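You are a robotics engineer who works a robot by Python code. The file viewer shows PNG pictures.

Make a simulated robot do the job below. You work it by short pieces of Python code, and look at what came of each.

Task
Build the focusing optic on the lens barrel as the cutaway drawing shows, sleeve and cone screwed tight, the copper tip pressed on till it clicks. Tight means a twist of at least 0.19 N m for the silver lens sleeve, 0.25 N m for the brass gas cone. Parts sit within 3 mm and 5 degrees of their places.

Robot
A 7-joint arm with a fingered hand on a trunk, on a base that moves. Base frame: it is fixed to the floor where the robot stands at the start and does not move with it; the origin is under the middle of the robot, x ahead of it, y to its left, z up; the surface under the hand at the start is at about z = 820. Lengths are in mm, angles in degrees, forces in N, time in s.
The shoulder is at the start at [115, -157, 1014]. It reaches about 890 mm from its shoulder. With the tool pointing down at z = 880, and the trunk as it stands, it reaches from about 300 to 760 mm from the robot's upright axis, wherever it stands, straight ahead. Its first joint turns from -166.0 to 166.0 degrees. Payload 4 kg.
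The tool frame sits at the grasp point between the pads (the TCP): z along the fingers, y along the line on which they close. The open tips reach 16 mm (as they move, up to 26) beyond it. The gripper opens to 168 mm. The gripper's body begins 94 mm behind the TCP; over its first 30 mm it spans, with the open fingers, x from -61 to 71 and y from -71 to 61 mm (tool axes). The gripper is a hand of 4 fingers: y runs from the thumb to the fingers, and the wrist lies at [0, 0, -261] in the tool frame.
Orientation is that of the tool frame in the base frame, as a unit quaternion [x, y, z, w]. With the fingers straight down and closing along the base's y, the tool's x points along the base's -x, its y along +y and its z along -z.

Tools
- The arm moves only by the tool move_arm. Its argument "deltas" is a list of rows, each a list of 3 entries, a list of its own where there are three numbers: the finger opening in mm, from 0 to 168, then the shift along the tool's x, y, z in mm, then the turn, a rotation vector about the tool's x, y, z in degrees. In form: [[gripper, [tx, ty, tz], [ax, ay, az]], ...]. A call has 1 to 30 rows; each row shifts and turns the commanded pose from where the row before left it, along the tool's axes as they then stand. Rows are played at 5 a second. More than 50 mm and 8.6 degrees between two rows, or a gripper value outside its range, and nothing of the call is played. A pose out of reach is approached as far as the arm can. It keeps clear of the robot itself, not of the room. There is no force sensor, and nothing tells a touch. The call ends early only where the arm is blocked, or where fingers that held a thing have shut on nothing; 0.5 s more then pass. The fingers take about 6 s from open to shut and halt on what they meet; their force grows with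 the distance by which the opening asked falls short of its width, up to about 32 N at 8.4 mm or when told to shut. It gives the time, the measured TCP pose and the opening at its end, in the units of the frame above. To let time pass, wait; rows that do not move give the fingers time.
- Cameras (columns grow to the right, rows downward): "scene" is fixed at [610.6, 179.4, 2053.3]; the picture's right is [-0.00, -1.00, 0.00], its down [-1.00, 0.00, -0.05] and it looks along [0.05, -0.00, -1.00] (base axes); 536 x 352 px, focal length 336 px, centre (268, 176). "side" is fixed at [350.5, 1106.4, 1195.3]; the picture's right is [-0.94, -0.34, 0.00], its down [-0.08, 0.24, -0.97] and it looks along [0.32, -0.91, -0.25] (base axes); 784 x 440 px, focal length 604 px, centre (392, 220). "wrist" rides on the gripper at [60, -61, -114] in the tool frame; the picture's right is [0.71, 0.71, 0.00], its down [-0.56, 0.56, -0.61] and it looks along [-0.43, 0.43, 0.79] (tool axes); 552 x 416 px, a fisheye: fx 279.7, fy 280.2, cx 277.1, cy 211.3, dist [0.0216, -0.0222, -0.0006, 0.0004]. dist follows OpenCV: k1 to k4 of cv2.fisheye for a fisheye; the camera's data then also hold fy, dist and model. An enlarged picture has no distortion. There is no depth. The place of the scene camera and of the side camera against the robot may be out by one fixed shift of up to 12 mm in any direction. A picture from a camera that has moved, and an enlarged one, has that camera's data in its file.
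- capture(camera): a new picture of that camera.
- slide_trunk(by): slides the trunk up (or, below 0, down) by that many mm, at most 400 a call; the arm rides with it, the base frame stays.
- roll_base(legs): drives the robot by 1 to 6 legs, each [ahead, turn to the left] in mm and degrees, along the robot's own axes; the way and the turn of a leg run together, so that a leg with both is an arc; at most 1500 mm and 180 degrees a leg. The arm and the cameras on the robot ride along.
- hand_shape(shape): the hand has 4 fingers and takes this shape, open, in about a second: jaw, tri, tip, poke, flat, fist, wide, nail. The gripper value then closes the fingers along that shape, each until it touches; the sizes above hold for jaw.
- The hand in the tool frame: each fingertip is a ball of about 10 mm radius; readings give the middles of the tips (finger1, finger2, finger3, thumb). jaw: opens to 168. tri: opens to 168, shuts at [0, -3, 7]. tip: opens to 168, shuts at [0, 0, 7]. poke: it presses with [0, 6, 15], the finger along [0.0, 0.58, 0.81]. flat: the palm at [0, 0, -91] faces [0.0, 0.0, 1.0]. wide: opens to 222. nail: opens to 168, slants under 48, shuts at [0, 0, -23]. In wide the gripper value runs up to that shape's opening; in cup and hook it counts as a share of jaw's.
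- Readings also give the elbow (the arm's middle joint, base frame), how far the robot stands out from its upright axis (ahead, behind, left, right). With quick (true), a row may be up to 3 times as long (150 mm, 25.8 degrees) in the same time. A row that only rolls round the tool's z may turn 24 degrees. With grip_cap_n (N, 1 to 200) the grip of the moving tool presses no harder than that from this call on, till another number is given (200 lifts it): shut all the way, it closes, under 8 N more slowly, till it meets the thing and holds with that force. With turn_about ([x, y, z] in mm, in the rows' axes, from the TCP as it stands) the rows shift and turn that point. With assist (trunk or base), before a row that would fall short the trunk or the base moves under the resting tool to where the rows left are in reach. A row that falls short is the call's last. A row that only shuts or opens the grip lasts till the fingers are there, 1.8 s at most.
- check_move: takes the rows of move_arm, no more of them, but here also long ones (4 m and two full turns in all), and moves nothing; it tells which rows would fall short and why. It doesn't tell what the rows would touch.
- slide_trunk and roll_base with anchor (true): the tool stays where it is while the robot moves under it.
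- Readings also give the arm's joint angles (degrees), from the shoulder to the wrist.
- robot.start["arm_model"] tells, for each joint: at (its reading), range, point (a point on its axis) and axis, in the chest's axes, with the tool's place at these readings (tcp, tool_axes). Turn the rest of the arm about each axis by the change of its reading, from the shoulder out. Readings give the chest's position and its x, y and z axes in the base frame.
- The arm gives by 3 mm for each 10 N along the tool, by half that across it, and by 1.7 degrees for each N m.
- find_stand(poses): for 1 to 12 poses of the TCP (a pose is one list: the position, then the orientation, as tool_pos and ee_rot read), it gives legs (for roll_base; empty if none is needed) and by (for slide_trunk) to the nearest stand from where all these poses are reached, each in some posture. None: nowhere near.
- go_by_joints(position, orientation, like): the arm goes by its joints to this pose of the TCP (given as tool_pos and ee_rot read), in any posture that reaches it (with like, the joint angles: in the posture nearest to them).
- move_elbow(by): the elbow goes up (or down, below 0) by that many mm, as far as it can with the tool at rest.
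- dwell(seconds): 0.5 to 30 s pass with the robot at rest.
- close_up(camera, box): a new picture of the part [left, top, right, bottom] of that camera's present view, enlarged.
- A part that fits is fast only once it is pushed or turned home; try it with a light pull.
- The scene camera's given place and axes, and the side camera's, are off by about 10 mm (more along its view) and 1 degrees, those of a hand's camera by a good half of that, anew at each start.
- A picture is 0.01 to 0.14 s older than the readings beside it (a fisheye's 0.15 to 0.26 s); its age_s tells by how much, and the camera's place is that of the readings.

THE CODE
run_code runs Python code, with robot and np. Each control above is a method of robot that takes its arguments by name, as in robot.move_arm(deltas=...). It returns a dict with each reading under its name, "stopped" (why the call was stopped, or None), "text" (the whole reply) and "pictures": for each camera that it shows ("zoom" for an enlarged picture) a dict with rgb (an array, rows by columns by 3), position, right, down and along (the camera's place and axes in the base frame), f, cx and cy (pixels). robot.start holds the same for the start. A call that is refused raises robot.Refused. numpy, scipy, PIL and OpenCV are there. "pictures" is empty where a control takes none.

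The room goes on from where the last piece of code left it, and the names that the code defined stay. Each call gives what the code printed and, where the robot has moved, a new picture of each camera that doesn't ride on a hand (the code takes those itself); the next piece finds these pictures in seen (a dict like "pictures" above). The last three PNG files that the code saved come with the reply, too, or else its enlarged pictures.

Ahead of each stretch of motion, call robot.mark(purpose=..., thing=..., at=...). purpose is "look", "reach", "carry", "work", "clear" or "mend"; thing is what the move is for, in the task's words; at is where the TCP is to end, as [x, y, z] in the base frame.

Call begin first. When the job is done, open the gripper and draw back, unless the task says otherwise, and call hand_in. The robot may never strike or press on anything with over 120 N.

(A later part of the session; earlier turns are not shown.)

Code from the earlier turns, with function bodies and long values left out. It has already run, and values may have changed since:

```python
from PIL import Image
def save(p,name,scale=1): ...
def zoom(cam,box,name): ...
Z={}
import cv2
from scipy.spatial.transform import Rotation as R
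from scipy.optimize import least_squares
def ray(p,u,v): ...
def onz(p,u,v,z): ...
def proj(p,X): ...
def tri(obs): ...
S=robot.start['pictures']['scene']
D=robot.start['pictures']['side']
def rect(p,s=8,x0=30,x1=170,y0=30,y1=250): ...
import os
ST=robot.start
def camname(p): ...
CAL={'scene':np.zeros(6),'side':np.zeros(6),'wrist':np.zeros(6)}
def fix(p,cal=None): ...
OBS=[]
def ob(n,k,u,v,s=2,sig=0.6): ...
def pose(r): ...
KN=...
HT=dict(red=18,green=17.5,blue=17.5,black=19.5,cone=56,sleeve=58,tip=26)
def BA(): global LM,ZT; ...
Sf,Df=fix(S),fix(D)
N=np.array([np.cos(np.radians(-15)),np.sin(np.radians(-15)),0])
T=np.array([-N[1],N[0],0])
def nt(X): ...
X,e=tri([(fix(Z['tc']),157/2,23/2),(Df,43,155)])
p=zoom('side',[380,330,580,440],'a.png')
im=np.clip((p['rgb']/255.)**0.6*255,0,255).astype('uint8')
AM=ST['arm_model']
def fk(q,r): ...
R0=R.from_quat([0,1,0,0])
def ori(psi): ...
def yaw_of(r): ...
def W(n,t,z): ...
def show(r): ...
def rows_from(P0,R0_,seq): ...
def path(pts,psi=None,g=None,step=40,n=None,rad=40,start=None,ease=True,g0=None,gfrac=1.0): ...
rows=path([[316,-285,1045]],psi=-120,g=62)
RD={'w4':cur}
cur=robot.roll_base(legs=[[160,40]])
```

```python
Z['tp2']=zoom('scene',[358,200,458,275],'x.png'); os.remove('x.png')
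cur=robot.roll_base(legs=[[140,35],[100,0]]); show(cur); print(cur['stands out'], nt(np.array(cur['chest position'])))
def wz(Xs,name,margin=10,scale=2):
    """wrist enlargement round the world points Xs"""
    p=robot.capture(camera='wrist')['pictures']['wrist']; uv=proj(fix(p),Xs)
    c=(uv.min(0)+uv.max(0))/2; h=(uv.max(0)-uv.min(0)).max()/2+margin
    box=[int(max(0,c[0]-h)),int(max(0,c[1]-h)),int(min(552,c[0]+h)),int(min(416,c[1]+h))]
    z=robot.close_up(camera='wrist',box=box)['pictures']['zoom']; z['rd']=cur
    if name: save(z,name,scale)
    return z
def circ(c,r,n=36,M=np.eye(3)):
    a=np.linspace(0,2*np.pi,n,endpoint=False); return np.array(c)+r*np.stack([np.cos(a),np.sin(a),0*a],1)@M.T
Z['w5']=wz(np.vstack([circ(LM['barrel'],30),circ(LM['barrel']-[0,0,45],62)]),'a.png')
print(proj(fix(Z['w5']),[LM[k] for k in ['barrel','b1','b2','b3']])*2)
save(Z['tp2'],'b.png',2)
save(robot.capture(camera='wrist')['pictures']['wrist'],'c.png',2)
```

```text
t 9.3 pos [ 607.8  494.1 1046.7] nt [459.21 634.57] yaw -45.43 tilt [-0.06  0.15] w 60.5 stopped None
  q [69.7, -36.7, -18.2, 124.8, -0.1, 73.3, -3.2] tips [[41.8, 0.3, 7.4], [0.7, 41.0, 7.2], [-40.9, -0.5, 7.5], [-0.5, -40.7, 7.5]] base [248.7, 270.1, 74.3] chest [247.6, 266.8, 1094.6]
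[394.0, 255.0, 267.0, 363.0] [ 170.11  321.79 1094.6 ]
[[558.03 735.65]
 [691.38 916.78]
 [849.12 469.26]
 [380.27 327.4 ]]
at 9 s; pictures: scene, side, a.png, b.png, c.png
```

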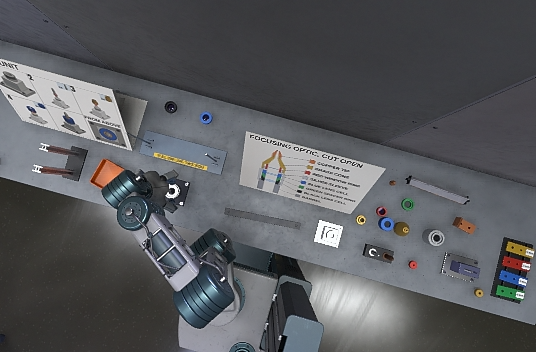

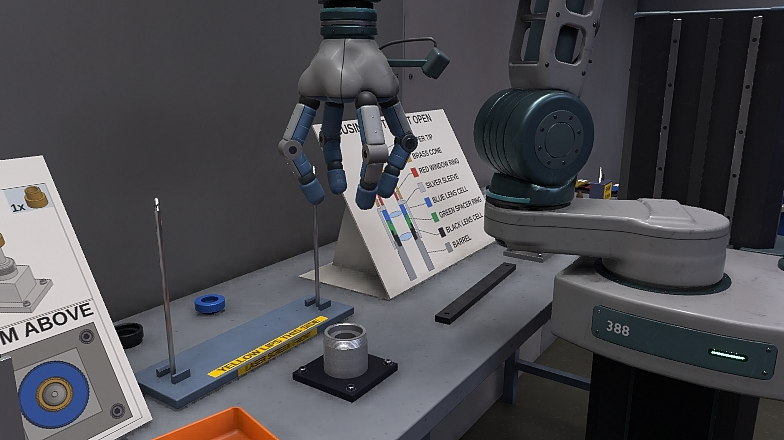

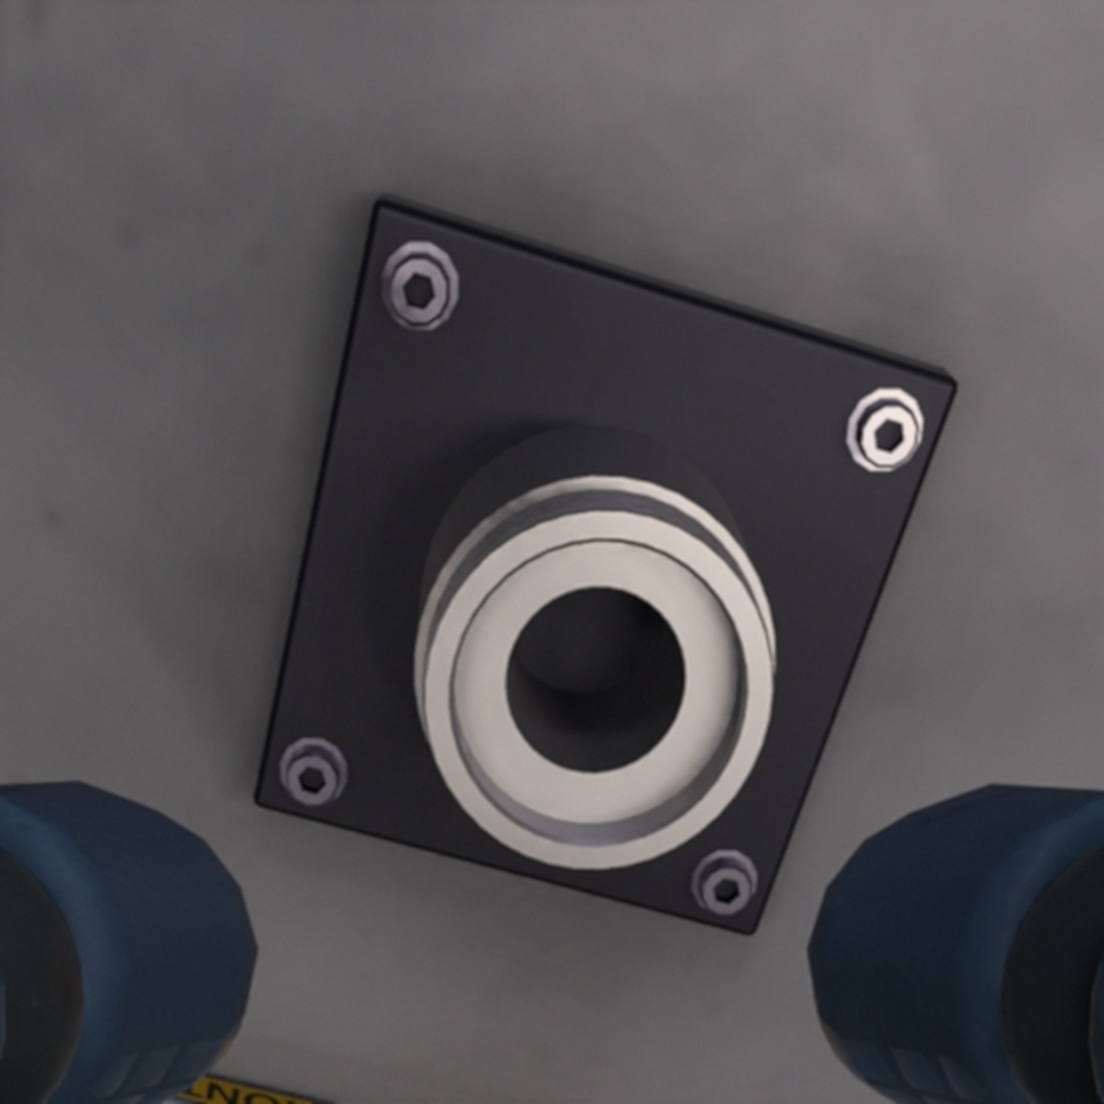

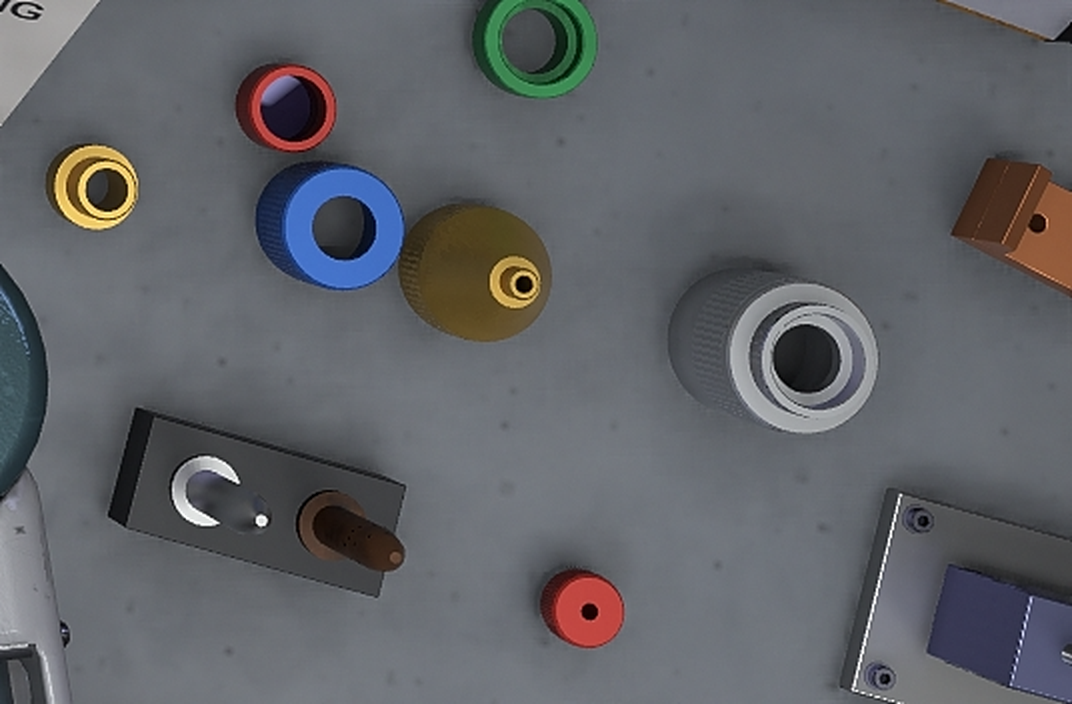

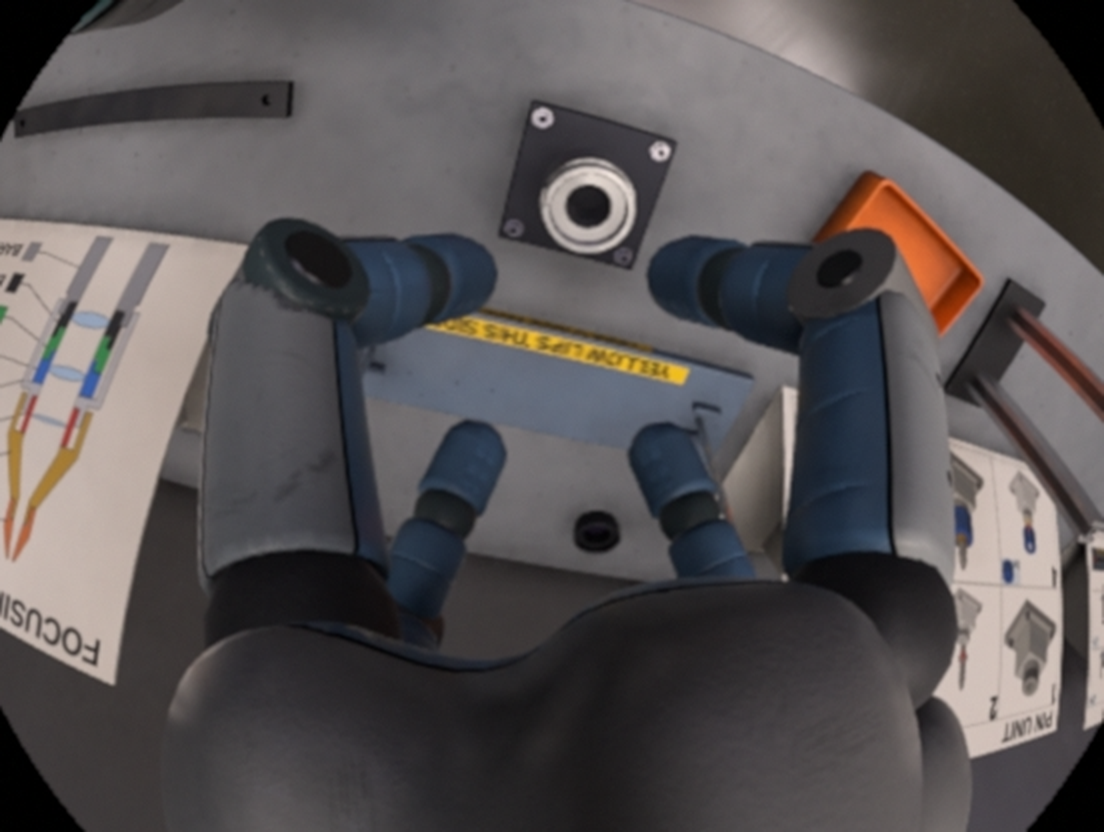

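```python
for n,u,v in [('b3',419,291),('b2',889,436),('b1',727,890),('b4',312,779),('barrel',598,697)]: ob(n,'w5',u,v,sig=2 if n=='barrel' else .6)
ob('b4','tb',675,290)
ob('pin','w4',883,359);ob('pin','tp2',262,520);ob('pin2','w4',771,509);ob('pin2','tp2',395,557);ob('rn','w4',581,653);ob('rn','tp2',589,611);ob('rn','sq',1439,208)
ob('s1','w4',569,848);ob('s1','tp2',922,520);ob('s2','w4',482,808);ob('s2','tp2',884,678);ob('sleeve','tp2',817,361)
def BA(verbose=True):
    global LM,ZT
    names=sorted({o[0] for o in OBS})
    X0=[tri([(fix(o[1]),o[2],o[3]) for o in OBS if o[0]==n])[0] for n in names]
    views=sorted({tuple(o[1]['position']) for o in OBS if camname(o[1])=='wrist'}); nv=len(views); k0=19+6*nv
    def f(x):
        cal={'scene':x[:6],'side':x[6:12],'wrist':x[12:18]}; zt=x[18]; L=dict(zip(names,x[k0:].reshape(-1,3))); V=dict(zip(views,x[19:k0].reshape(-1,6)))
        cache={}
        def fx(p):
            if id(p) not in cache:
                c=dict(cal)
                if camname(p)=='wrist': c['wrist']=cal['wrist']+V[tuple(p['position'])]
                cache[id(p)]=fix(p,c)
            return cache[id(p)]
        r=[(proj(fx(p),L[n])[0]-[u,v])/s for n,p,u,v,s in OBS]
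        r+=[(proj(fix(p,cal),X)[0]-[u,v])/s for X,p,u,v,s in KN]
        r+=[x[:6]/[12,12,16,1,1,1],x[6:12]/[12,12,16,1,1,1],x[12:18]/[4,4,5,.5,.5,.5],[(zt-820)/6]]
        r+=[v/[.7,.7,.7,.12,.12,.12] for v in V.values()]
        r+=[[(L[n][2]-zt-h)/0.5] for n,h in HT.items()]
        return np.concatenate(r)
    s=least_squares(f,np.concatenate([CAL['scene'],CAL['side'],CAL['wrist'],[820],np.zeros(6*nv),np.ravel(X0)]))
    x=s.x; CAL.update(scene=x[:6],side=x[6:12],wrist=x[12:18]); ZT=x[18]; LM.update(dict(zip(names,x[k0:].reshape(-1,3))))
    sd=np.sqrt(np.diag(np.linalg.inv(s.jac.T@s.jac)))
    print('cost',s.cost,CAL,ZT,sd[:19]); print(x[19:k0].reshape(-1,6))
    for i,n in enumerate(names):
        if n in HT or n in('barrel','nut','b1','b2','b3','b4'): print(n,LM[n],sd[k0+3*i:k0+3+3*i])
    for i,o in enumerate(OBS+KN):
        if np.abs(s.fun[2*i:2*i+2]).max()>2: print('res',o[0],camname(o[1]),s.fun[2*i:2*i+2])
BA()
for k,r in [('w1',ST),('w4',RD['w4']),('w5',cur)]:
    P,M=pose(r);p=Z[k];print(M.T@(p['position']-P),(M.T@np.stack([p['right'],p['down'],p['along']],1)).ravel()*100)
Z['sh3']=zoom('side',[270,110,430,215],'a.png'); save(Z['sh3'],'a.png',2); RD['w5']=cur
P,M=pose(cur); print(proj(fix(Z['sh3']),P+np.array(cur['fingertips'])@M.T)*2)
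P,M=pose(RD['w4']); print(proj(fix(Z['sh2']),P+np.array(cur['fingertips'])@M.T)*2);print(proj(fix(Z['w4']),P+np.array(cur['fingertips'])@M.T)*2)
Z['w6']=wz(circ(LM['black'],30),'b.png',margin=25)
```

```text
cost 21.633892776617984 {'scene': array([ 0.38, 10.45,  5.29,  0.09,  0.38, -0.63]), 'side': array([10.46, 16.3 ,  4.21, -0.07,  0.12, -0.13]), 'wrist': array([-4.62,  4.15, -4.15, -0.37,  0.02, -0.43])} 818.1250542799635 [3.31 3.88 1.76 0.19 0.15 0.09 2.01 2.55 2.16 0.14 0.09 0.14 1.19 1.21 1.   0.18 0.17 0.16 1.08]
[[-0.17  0.06  0.06 -0.02 -0.08  0.03]
 [ 0.16 -0.12 -0.18  0.01  0.09 -0.02]
 [-0.12  0.18  0.04 -0.02 -0.01 -0.03]]
b1 [652.45 534.07 832.7 ] [1.27 1.26 1.15]
b2 [583.02 552.47 833.07] [1.23 1.25 1.25]
b3 [564.55 483.11 832.93] [1.15 1.16 1.24]
b4 [633.76 464.61 832.85] [1.21 1.18 1.54]
barrel [608.54 508.43 875.13] [1.18 1.2  1.17]
black [914.74 528.27 837.71] [1.61 1.53 1.15]
blue [877.38 399.51 835.51] [1.34 1.26 1.15]
cone [ 479.7  -313.36  874.16] [0.67 0.76 1.02]
green [ 568.42 -337.37  835.71] [0.8  0.97 1.14]
nut [ 497.58 -255.94  849.4 ] [0.68 0.73 1.01]
red [ 541.77 -241.65  836.04] [0.72 0.75 1.06]
sleeve [ 452.26 -421.41  875.88] [0.77 0.97 1.11]
tip [ 645.91 -284.39  844.34] [0.89 0.84 1.17]
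[  59.9  -61.3 -115.6] [ 70.65 -55.79 -43.53  70.77  55.78  43.36   0.09 -61.44  78.89]
[  59.25  -61.29 -114.36] [ 70.73 -55.73 -43.49  70.7   55.7   43.58  -0.07 -61.57  78.8 ]
[  62.55  -61.23 -113.4 ] [ 70.8  -55.64 -43.5   70.62  55.85  43.5    0.09 -61.52  78.84]
[[ 888.66  739.93]
 [ 478.86  704.4 ]
 [ 670.36  625.31]
 [1048.39  653.84]]
[[737.12 761.37]
 [690.17 740.95]
 [876.44 744.21]
 [931.44 763.9 ]]
[[730.23 619.72]
 [686.96 852.42]
 [438.3  849.99]
 [414.98 621.78]]
at 9 s; pictures: a.png, b.png
```

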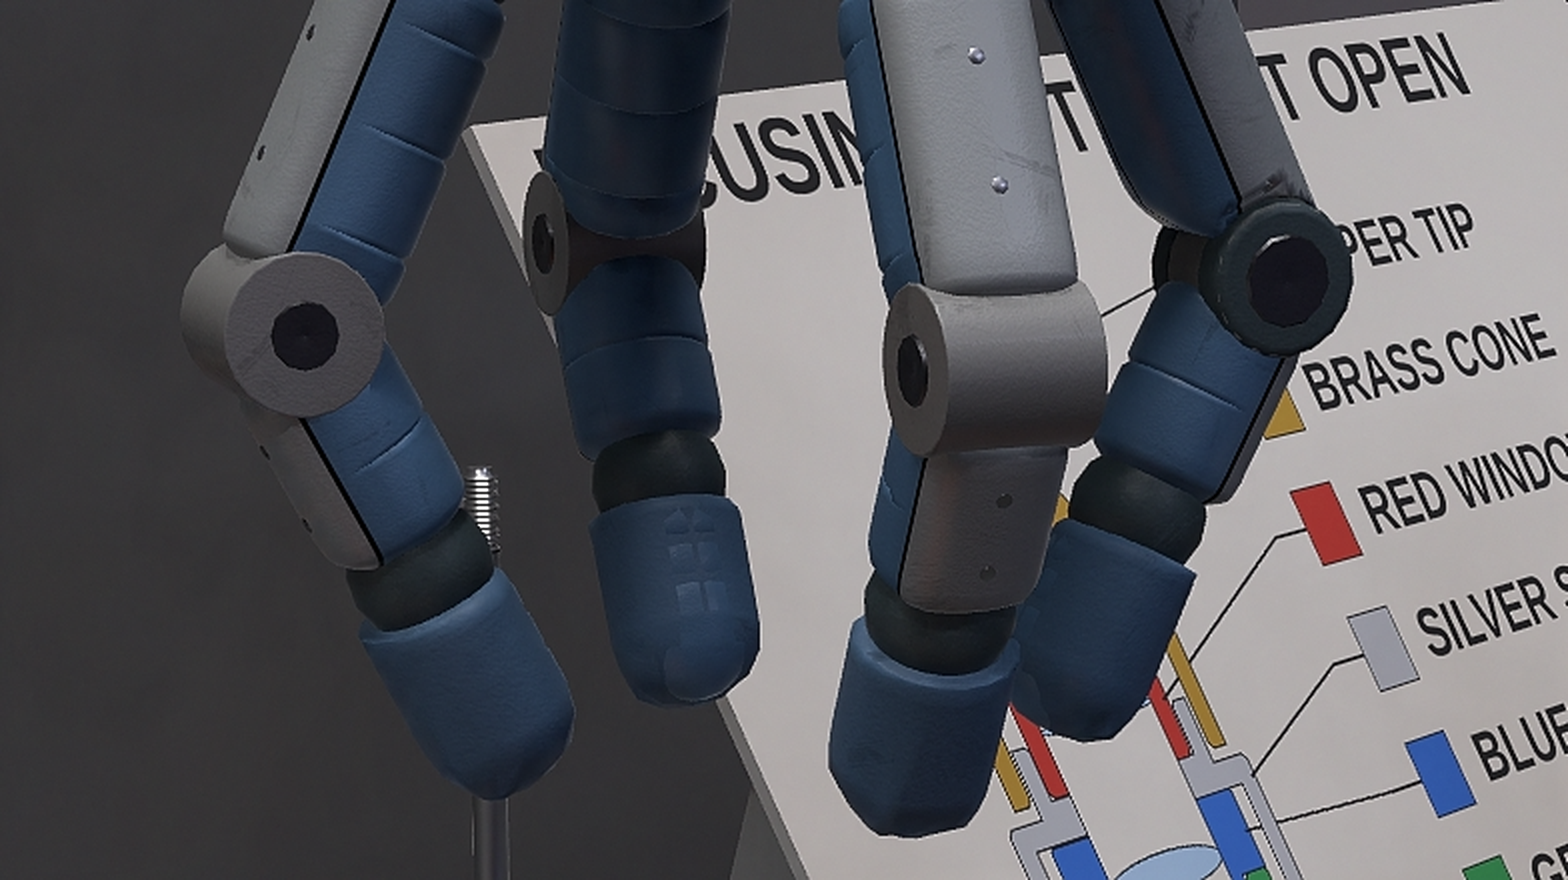

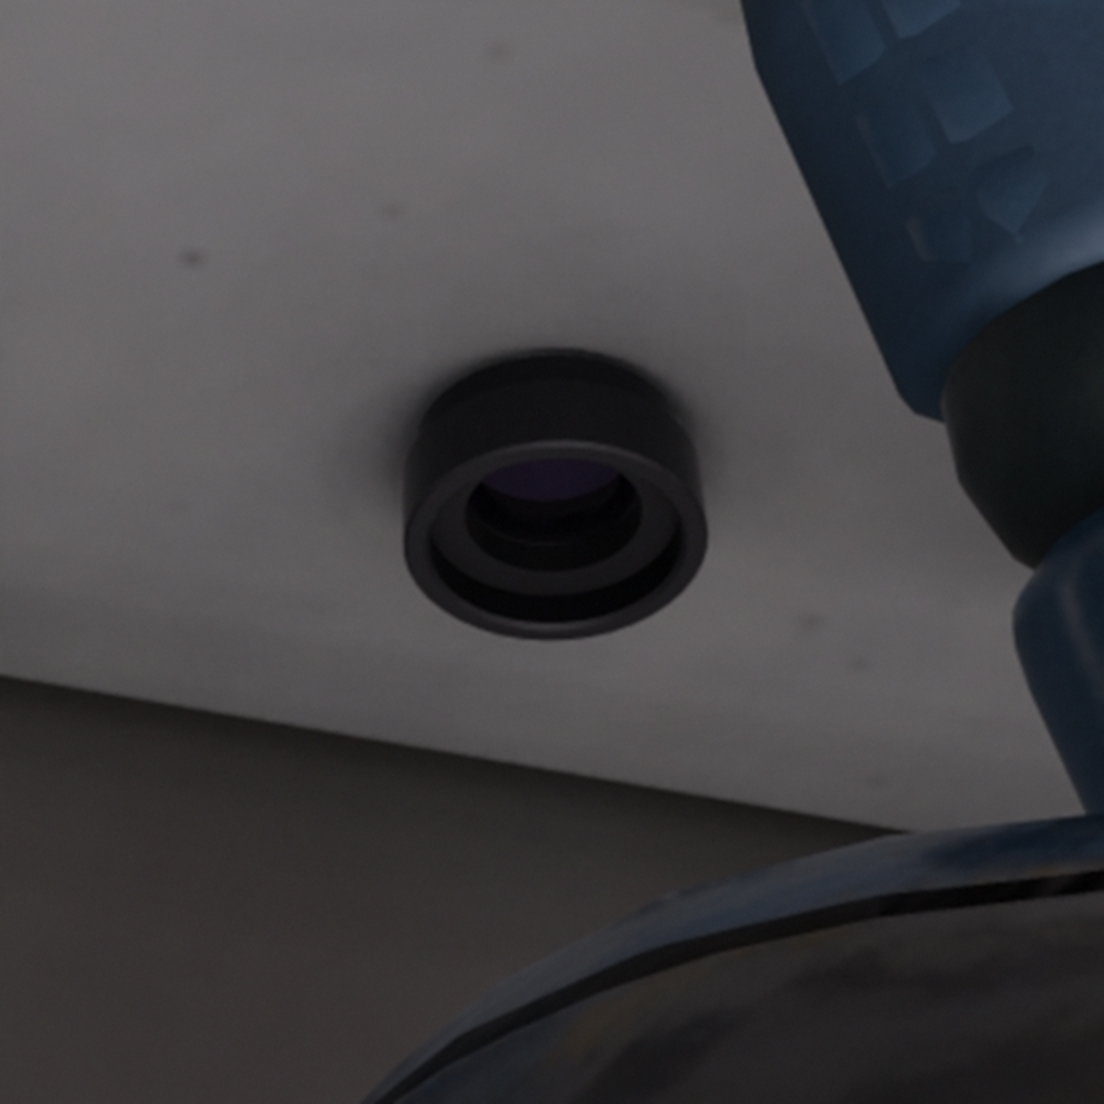

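```python
ob('black','w6',556,540,sig=1.2); BA()
print('back edge',nt(onz(fix(Z['w6']),0,677/2,818)),nt(onz(fix(Z['w6']),450,831/2,818)), nt(LM['black']))
tgt=np.r_[LM['black'][:2],885]
rows=path([W(675,662,965),tgt],psi=-57,g=62,rad=70,step=35)
c=robot.check_move(deltas=rows); print(c['text'])
c2=robot.check_move(deltas=rows+[[62,[0,0,46],[0,0,0]]]); print(c2['text'])
```

```text
cost 22.173188230798083 {'scene': array([ 0.29, 11.2 ,  5.46,  0.12,  0.38, -0.65]), 'side': array([11.05, 16.6 ,  4.13, -0.06,  0.09, -0.13]), 'wrist': array([-4.49,  4.34, -4.02, -0.32, -0.01, -0.43])} 818.1896747405376 [3.28 3.74 1.76 0.19 0.15 0.08 1.78 2.47 2.16 0.13 0.08 0.13 1.18 1.17 0.97 0.16 0.17 0.15 1.07]
[[-0.16  0.07  0.06 -0.02 -0.07  0.02]
 [ 0.14 -0.07 -0.25 -0.01  0.11 -0.04]
 [-0.12  0.13  0.12  0.01 -0.04 -0.  ]]
b1 [652.23 533.96 832.56] [1.21 1.25 1.15]
b2 [582.81 552.38 832.94] [1.19 1.24 1.24]
b3 [564.32 483.05 832.82] [1.11 1.15 1.23]
b4 [633.49 464.52 832.7 ] [1.17 1.17 1.52]
barrel [608.3  508.36 875.01] [1.13 1.2  1.16]
black [914.31 528.64 837.86] [1.55 1.48 1.13]
blue [877.18 399.57 835.53] [1.32 1.25 1.13]
cone [ 479.76 -313.31  874.21] [0.66 0.74 1.01]
green [ 568.49 -337.31  835.78] [0.79 0.95 1.12]
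nut [ 497.62 -255.91  849.44] [0.68 0.72 1.01]
red [ 541.8  -241.63  836.09] [0.71 0.74 1.05]
sleeve [ 452.36 -421.38  875.94] [0.75 0.96 1.1 ]
tip [ 645.94 -284.34  844.41] [0.88 0.81 1.16]
back edge [823.26 681.39 818.  ] [823.75 833.46 818.  ] [746.33 747.27 837.86]
every row is in reach
fingertips at the last pose, as now bent (base frame): [[893.0, 565.0, 878.0], [949.0, 553.0, 878.0], [937.0, 496.0, 878.0], [881.0, 509.0, 878.0]]
every row is in reach
fingertips at the last pose, as now bent (base frame): [[893.0, 565.0, 832.0], [949.0, 553.0, 832.0], [937.0, 496.0, 832.0], [881.0, 509.0, 832.0]]
at 9 s; pictures: scene, side
```

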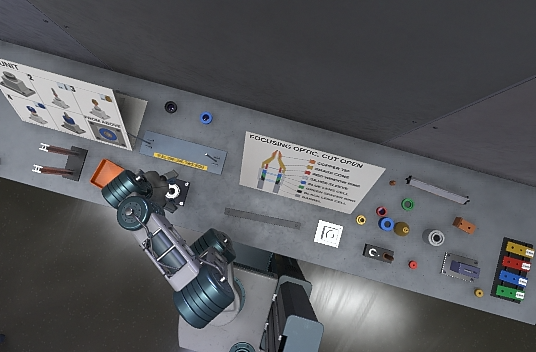

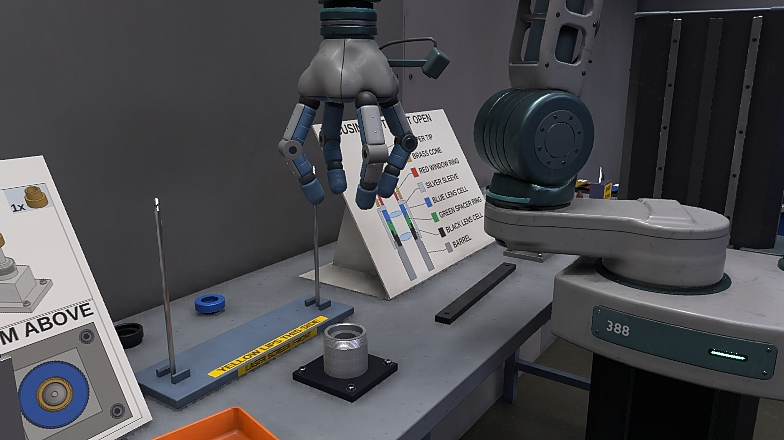

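```python
robot.mark(purpose='reach',thing='black lens cell',at=[914,529,841])
cur=robot.move_arm(deltas=rows); show(cur)
CAMT=np.array([60.4,-61,-114.3]); CAMR=np.array([[.7071,-.5575,-.435],[.7071,.5575,.435],[0,-.6152,.7884]])
def campose(p):
    M=np.stack([p['right'],p['down'],p['along']],1)@CAMR.T; return np.array(p['position'])-M@CAMT,M
Z['w7']=wz(np.vstack([circ(LM['black'],34),circ(LM['black']-[0,0,20],30)]),'a.png')
print(campose(Z['w7'])[0],fk(cur['joint angles'],cur)[-1], proj(fix(Z['w7']),LM['black'])*2)
```

```text
t 12.3 pos [913.6 529.7 884.4] nt [745.37 748.11] yaw -57.23 tilt [-0.01 -0.26] w 60.5 stopped None
  q [64.3, -10.1, 55.6, 55.2, 0.7, 69.4, -13.5] tips [[41.8, 0.3, 7.4], [0.7, 41.0, 7.2], [-40.9, -0.5, 7.5], [-0.5, -40.7, 7.5]] base [248.7, 270.1, 74.3] chest [248.4, 267.9, 1094.5]
[913.11 529.7  883.82] [913.12 531.21 884.25] [[550.99 640.49]]
at 13 s; pictures: scene, side, a.png
```

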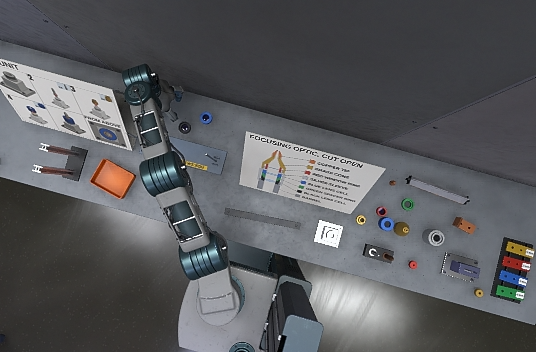

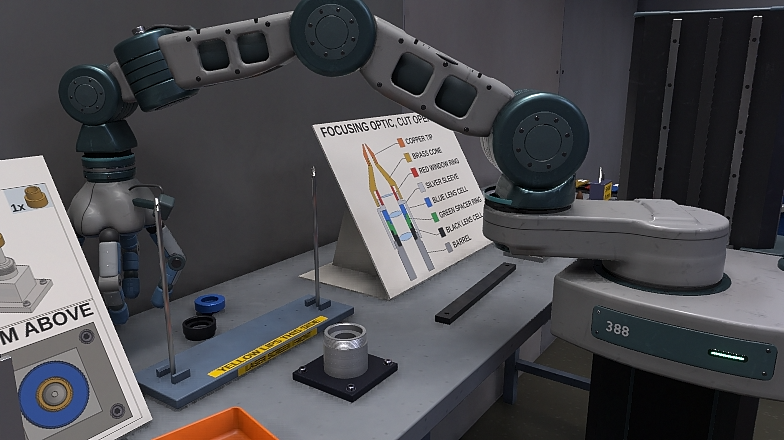

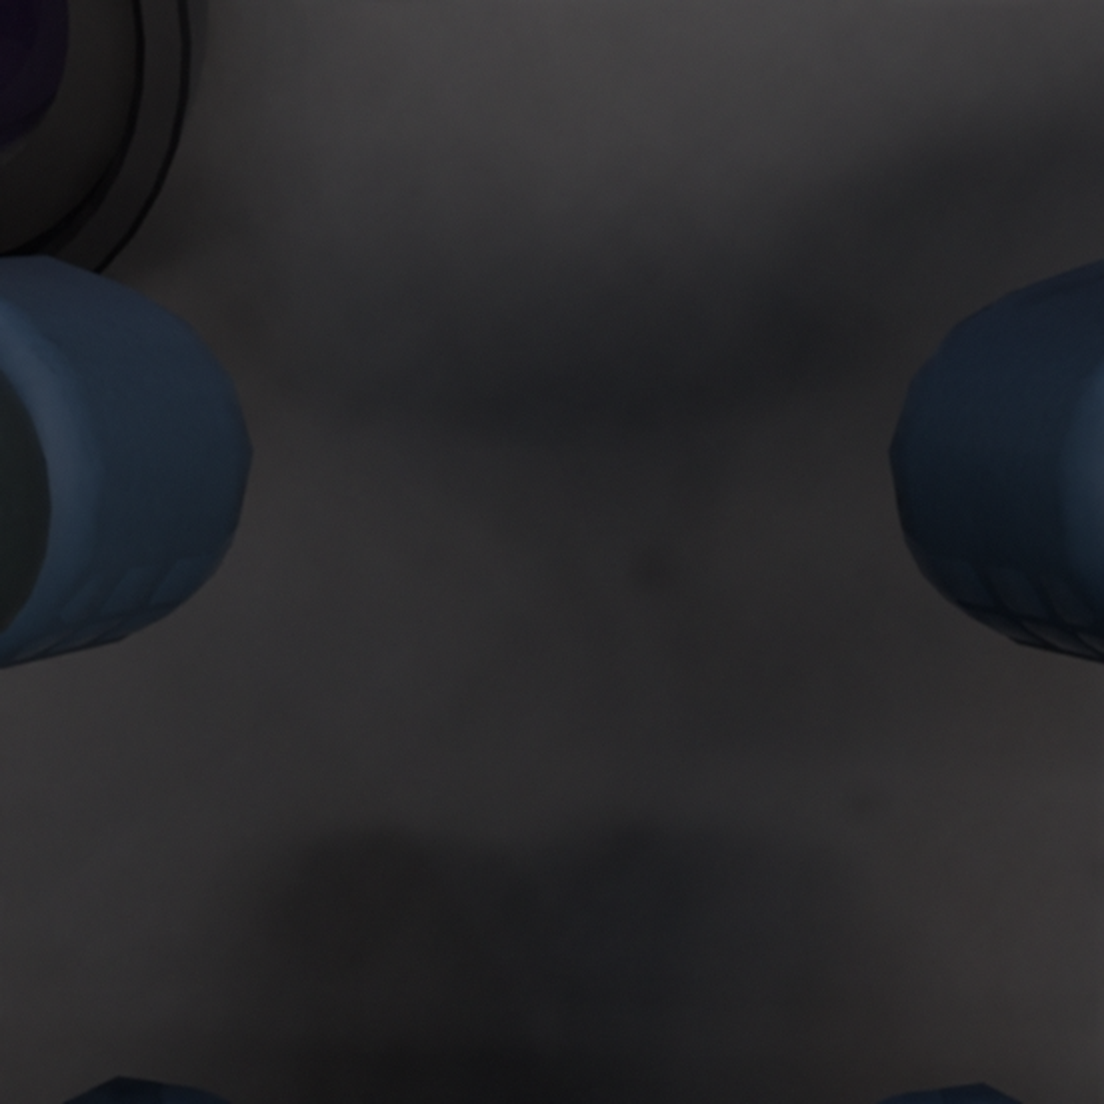

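```python
def bright(p,name,scale=2,gam=0.55):
    im=np.clip((p['rgb']/255.)**gam*255,0,255).astype('uint8'); save({'rgb':im},name,scale)
Z['sl2']=zoom('side',[120,280,250,353],'a.png'); bright(Z['sl2'],'a.png',2,0.7)
Z['tl2']=zoom('scene',[145,95,235,154],'b.png'); save(Z['tl2'],'b.png',2)
bright(robot.capture(camera='wrist')['pictures']['wrist'],'c.png')
```

```text
at 13 s; pictures: a.png, b.png, c.png
```

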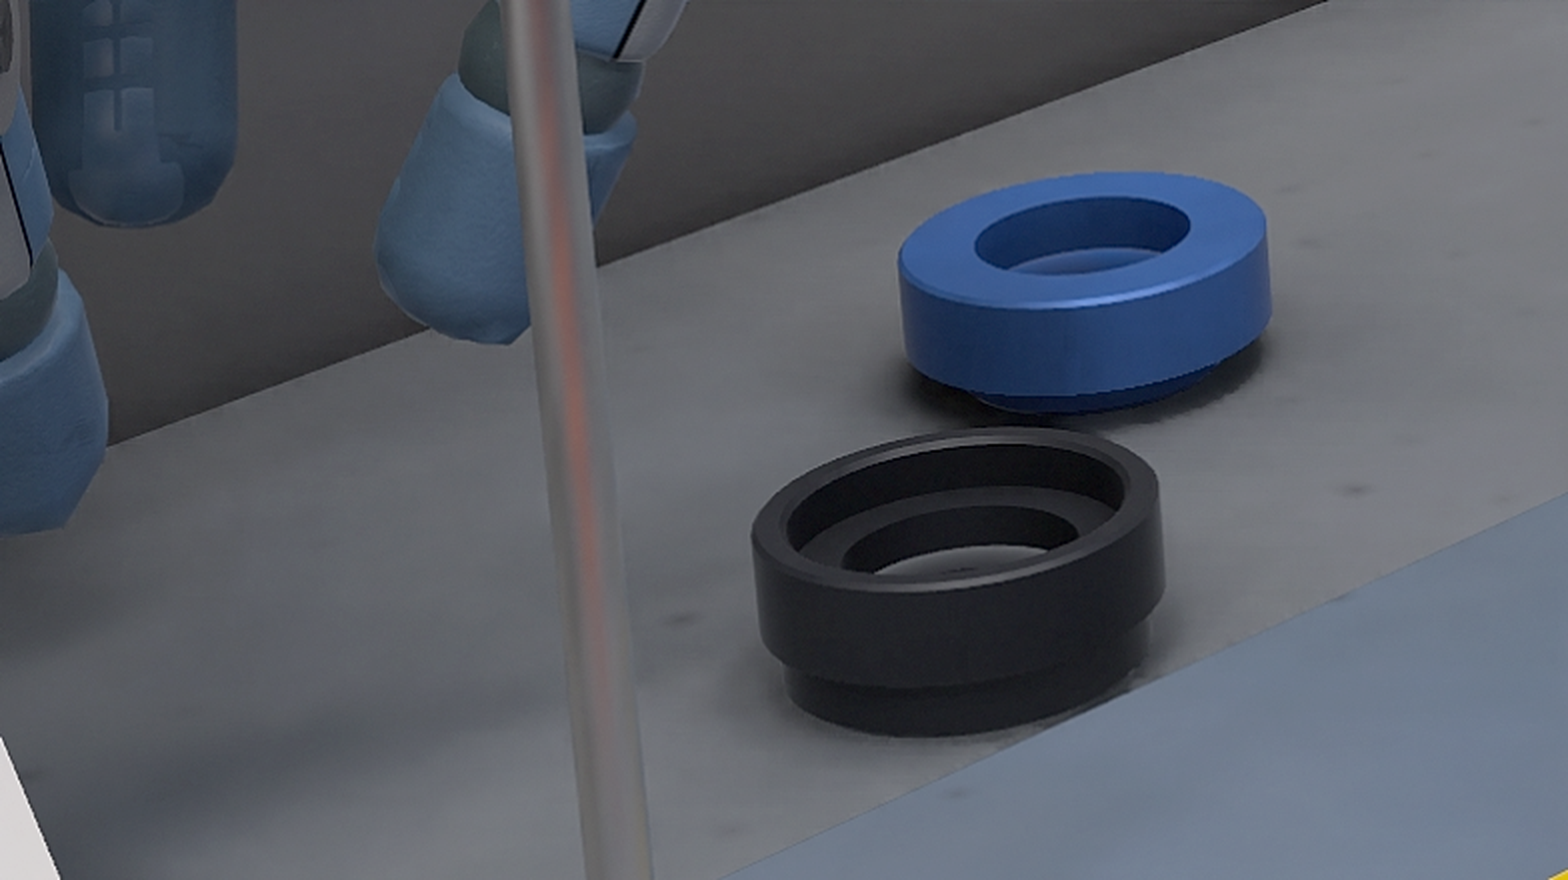

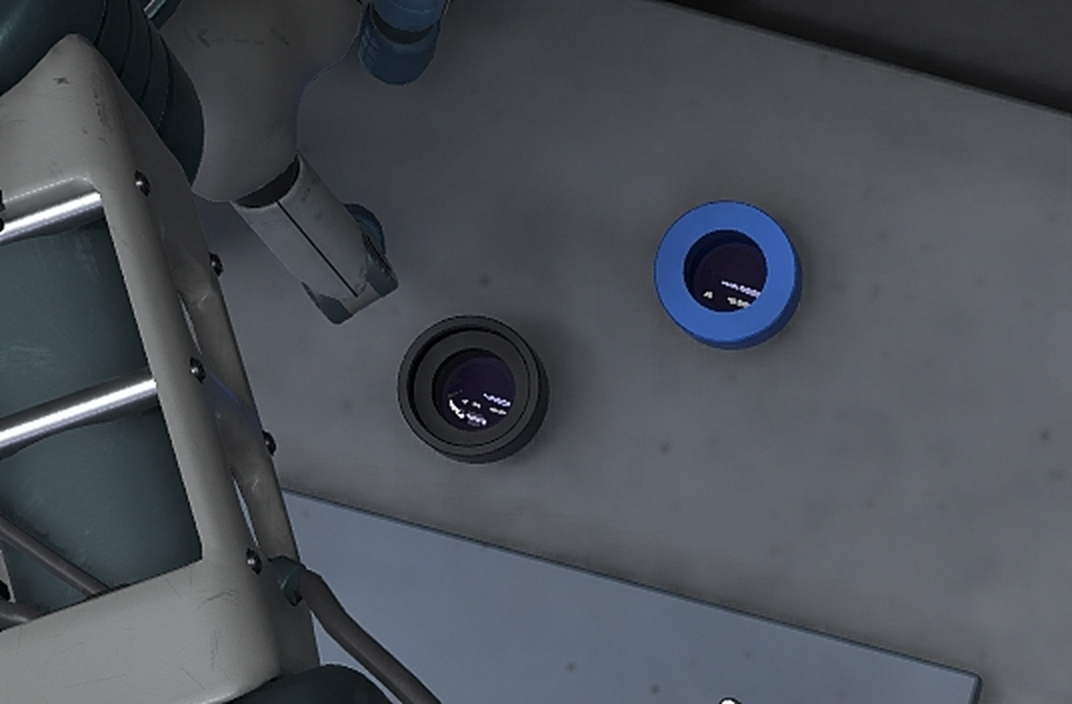

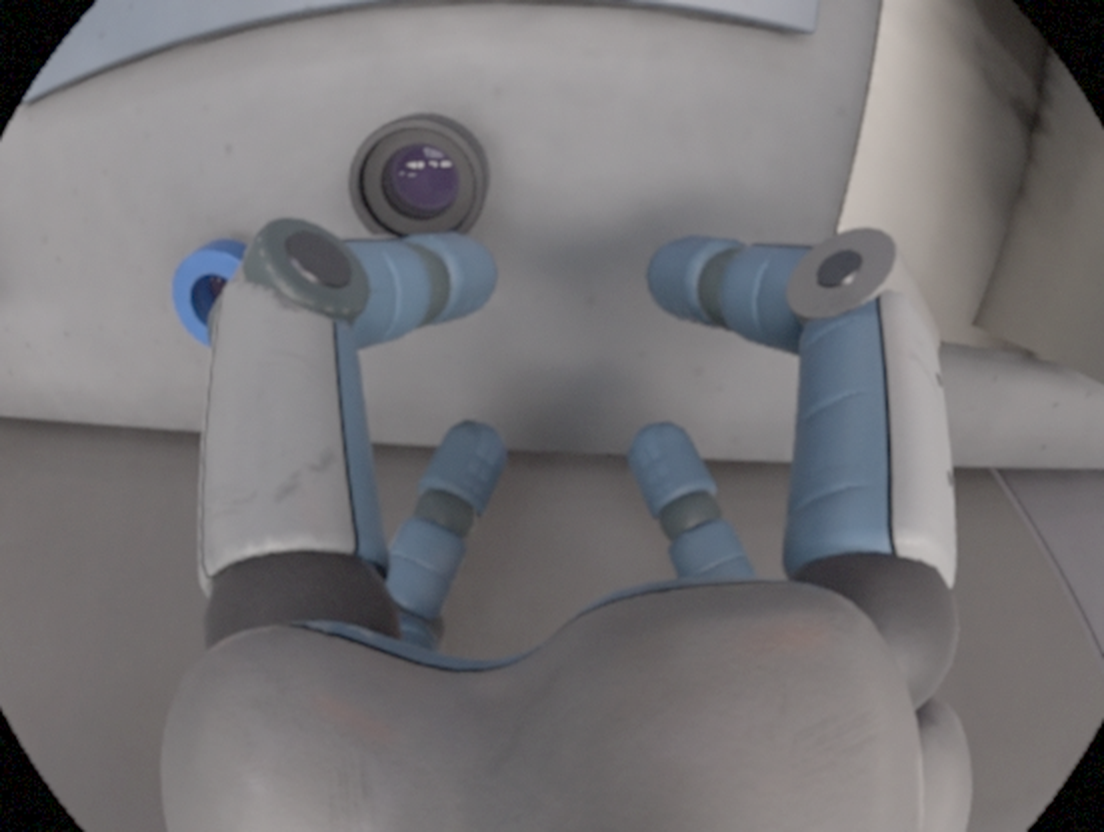

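```python
print(tri([(fix(Z['tl2']),468/2,385/2),(fix(Z['sl2']),955/2,507/2)]))
cur=robot.dwell(seconds=0.5); show(cur)
X=tri([(fix(Z['tl2']),468/2,385/2),(fix(Z['sl2']),955/2,507/2)])[0]; print(nt(X))
Z['tl3']=zoom('scene',[145,95,235,154],'b.png'); save(Z['tl3'],'b.png',2)
Z['w8']=wz(np.vstack([circ(X,30),circ(X-[0,0,20],30)]),None); bright(Z['w8'],'a.png')
print(campose(Z['w8'])[0],proj(fix(Z['w8']),X)*2)
print('plate edge',nt(onz(fix(Z['tl2']),300/2,492/2,830)),nt(onz(fix(Z['tl2']),978/2,676/2,830)))
```

```text
(array([839.79, 476.18, 837.77]), [np.float64(0.7941015175303622), np.float64(0.7941015175300922)])
t 13.2 pos [913.9 529.7 884.1] nt [745.66 748.19] yaw -57.13 tilt [ 0.15 -0.21] w 60.5 stopped None
  q [64.4, -10.1, 55.5, 55.4, 0.7, 69.1, -13.5] tips [[41.8, 0.3, 7.4], [0.7, 41.0, 7.2], [-40.9, -0.5, 7.5], [-0.5, -40.7, 7.5]] base [248.7, 270.1, 74.3] chest [248.5, 267.8, 1094.5]
[687.93 677.31 837.77]
[913.16 529.62 883.93] [[626.19 692.84]]
plate edge [643.88 720.36 830.  ] [645.13 504.88 830.  ]
at 13 s; pictures: scene, side, b.png, a.png
```

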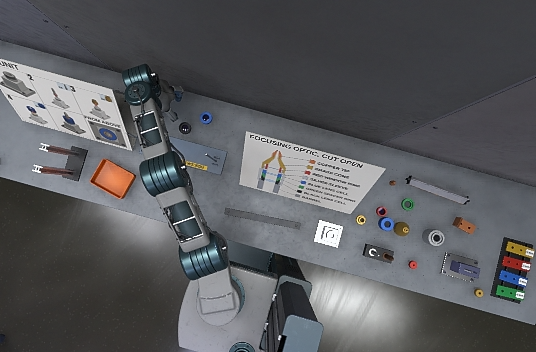

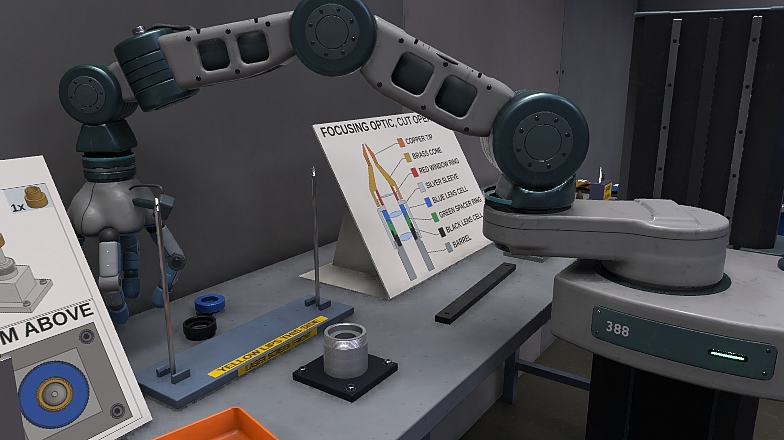

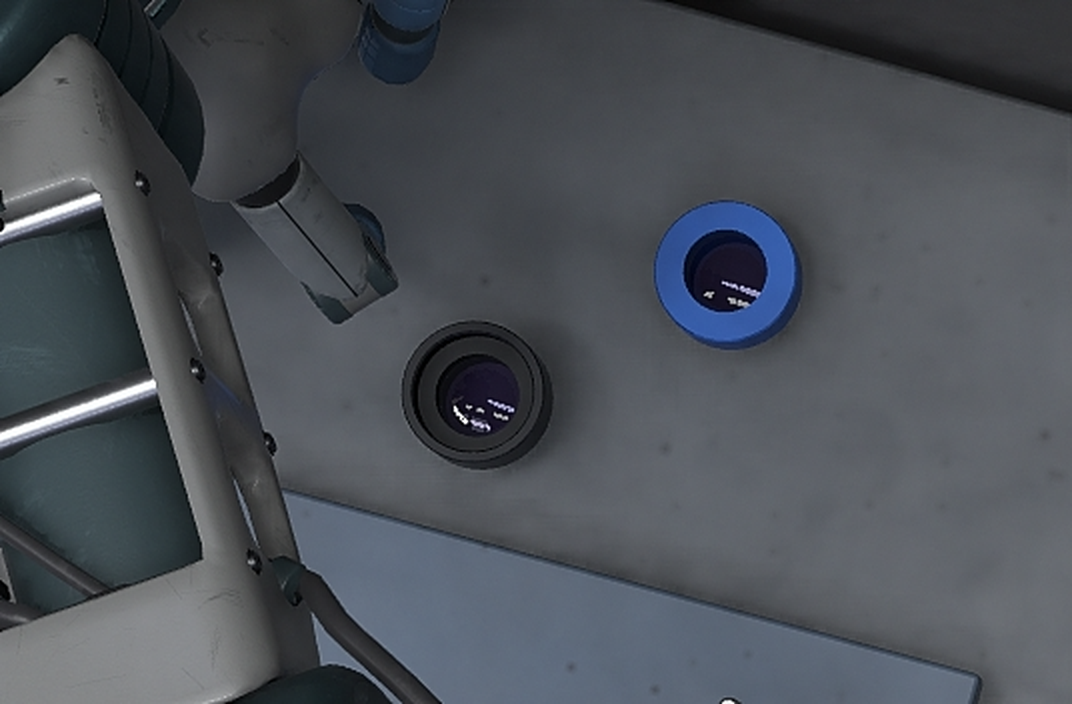

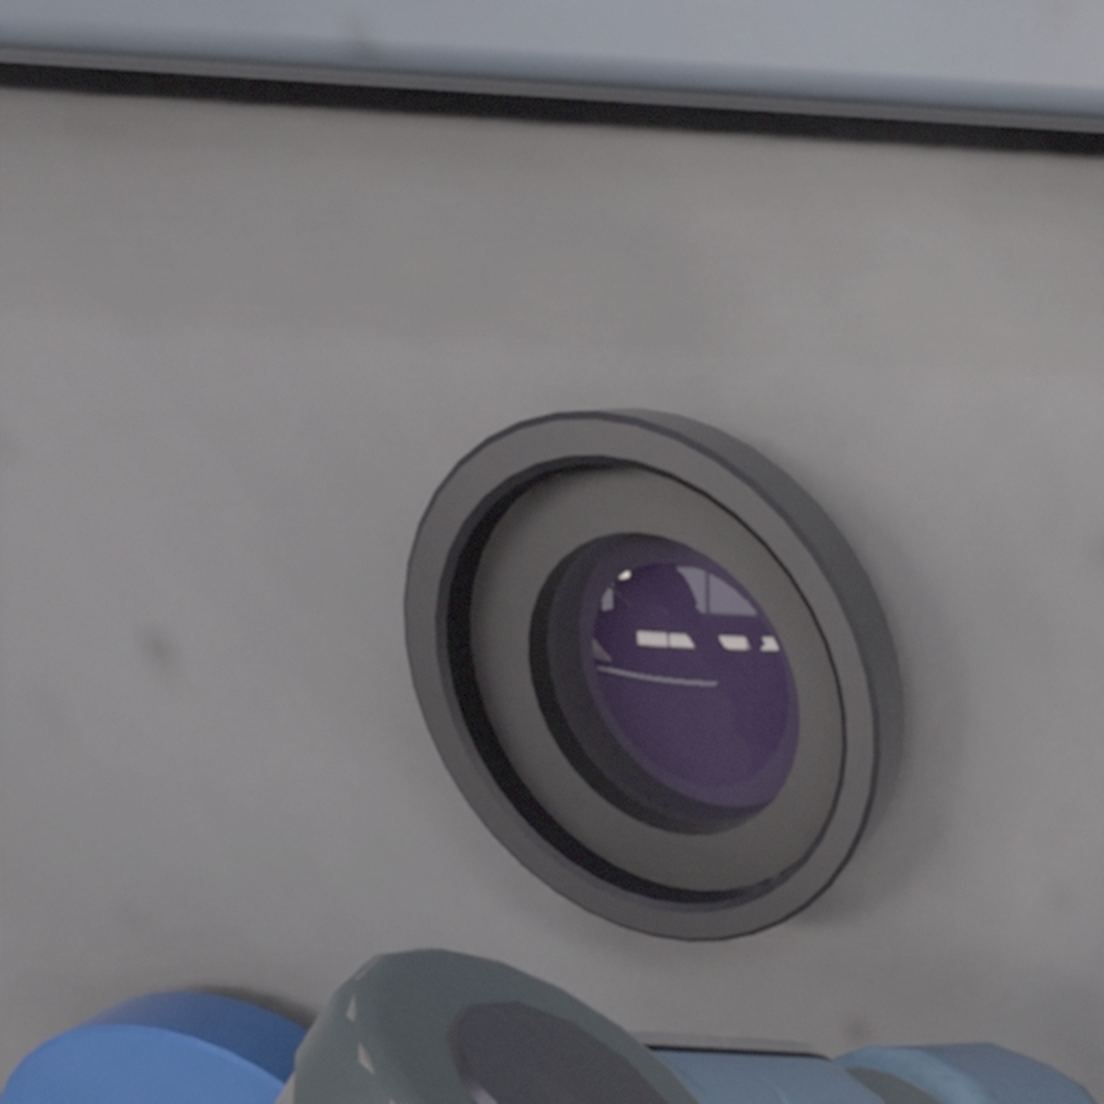

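```python
from scipy.ndimage import map_coordinates, gaussian_filter
def circfit(XY,r=None):
    XY=np.array(XY)[:,:2]; c=XY.mean(0)
    s=least_squares(lambda x:np.linalg.norm(XY-x[:2],axis=1)-(r or x[2]),np.r_[c,np.linalg.norm(XY-c,axis=1).mean()],loss='soft_l1',f_scale=.1)
    return s.x,np.abs(s.fun).max()
def rimz(p,pts,z,s=2,r=None):
    q=fix(p); return circfit([onz(q,u/s,v/s,z) for u,v in pts],r)
def overlay(p,circs,name,scale=2,gam=0.6,q=None):
    im=np.clip((p['rgb']/255.)**gam*255,0,255).astype('uint8'); im=cv2.resize(im,None,fx=scale,fy=scale,interpolation=cv2.INTER_CUBIC)
    q=q or fix(p); cols=[(255,0,0),(0,255,0),(255,255,0),(0,255,255),(255,0,255)]
    for i,X in enumerate(circs):
        for u,v in proj(q,X)*scale-0.5: cv2.circle(im,(int(round(u*16)),int(round(v*16))),20,cols[i%5],-1,cv2.LINE_AA,4)
    Image.fromarray(im).save(name)
Z['sl3']=zoom('side',[120,280,250,353],'b.png')
Z['tl4']=zoom('scene',[145,95,235,154],'c.png')
c,e=rimz(Z['w8'],[(404,605),(580,411),(698,940),(879,750),(460,810),(830,885)],837.2); print(c,e)
X=np.r_[c[:2],837.8]; print(onz(fix(Z['tl3']),471.5/2,390.5/2,837.8), nt(X))
overlay(Z['w8'],[circ(X-[0,0,.6],22),circ(X-[0,0,6],13),circ(X,19)],'a.png')
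overlay(Z['sl3'],[circ(X-[0,0,.6],22),circ(X-[0,0,12],22)],'b.png')
overlay(Z['tl4'],[circ(X-[0,0,.6],22)],'c.png')
```

```text
[840.81 477.52  21.78] 1.0962363451549457
[838.8  475.52 837.8 ] [688.57 678.86 837.8 ]
at 13 s; pictures: a.png, b.png, c.png
```

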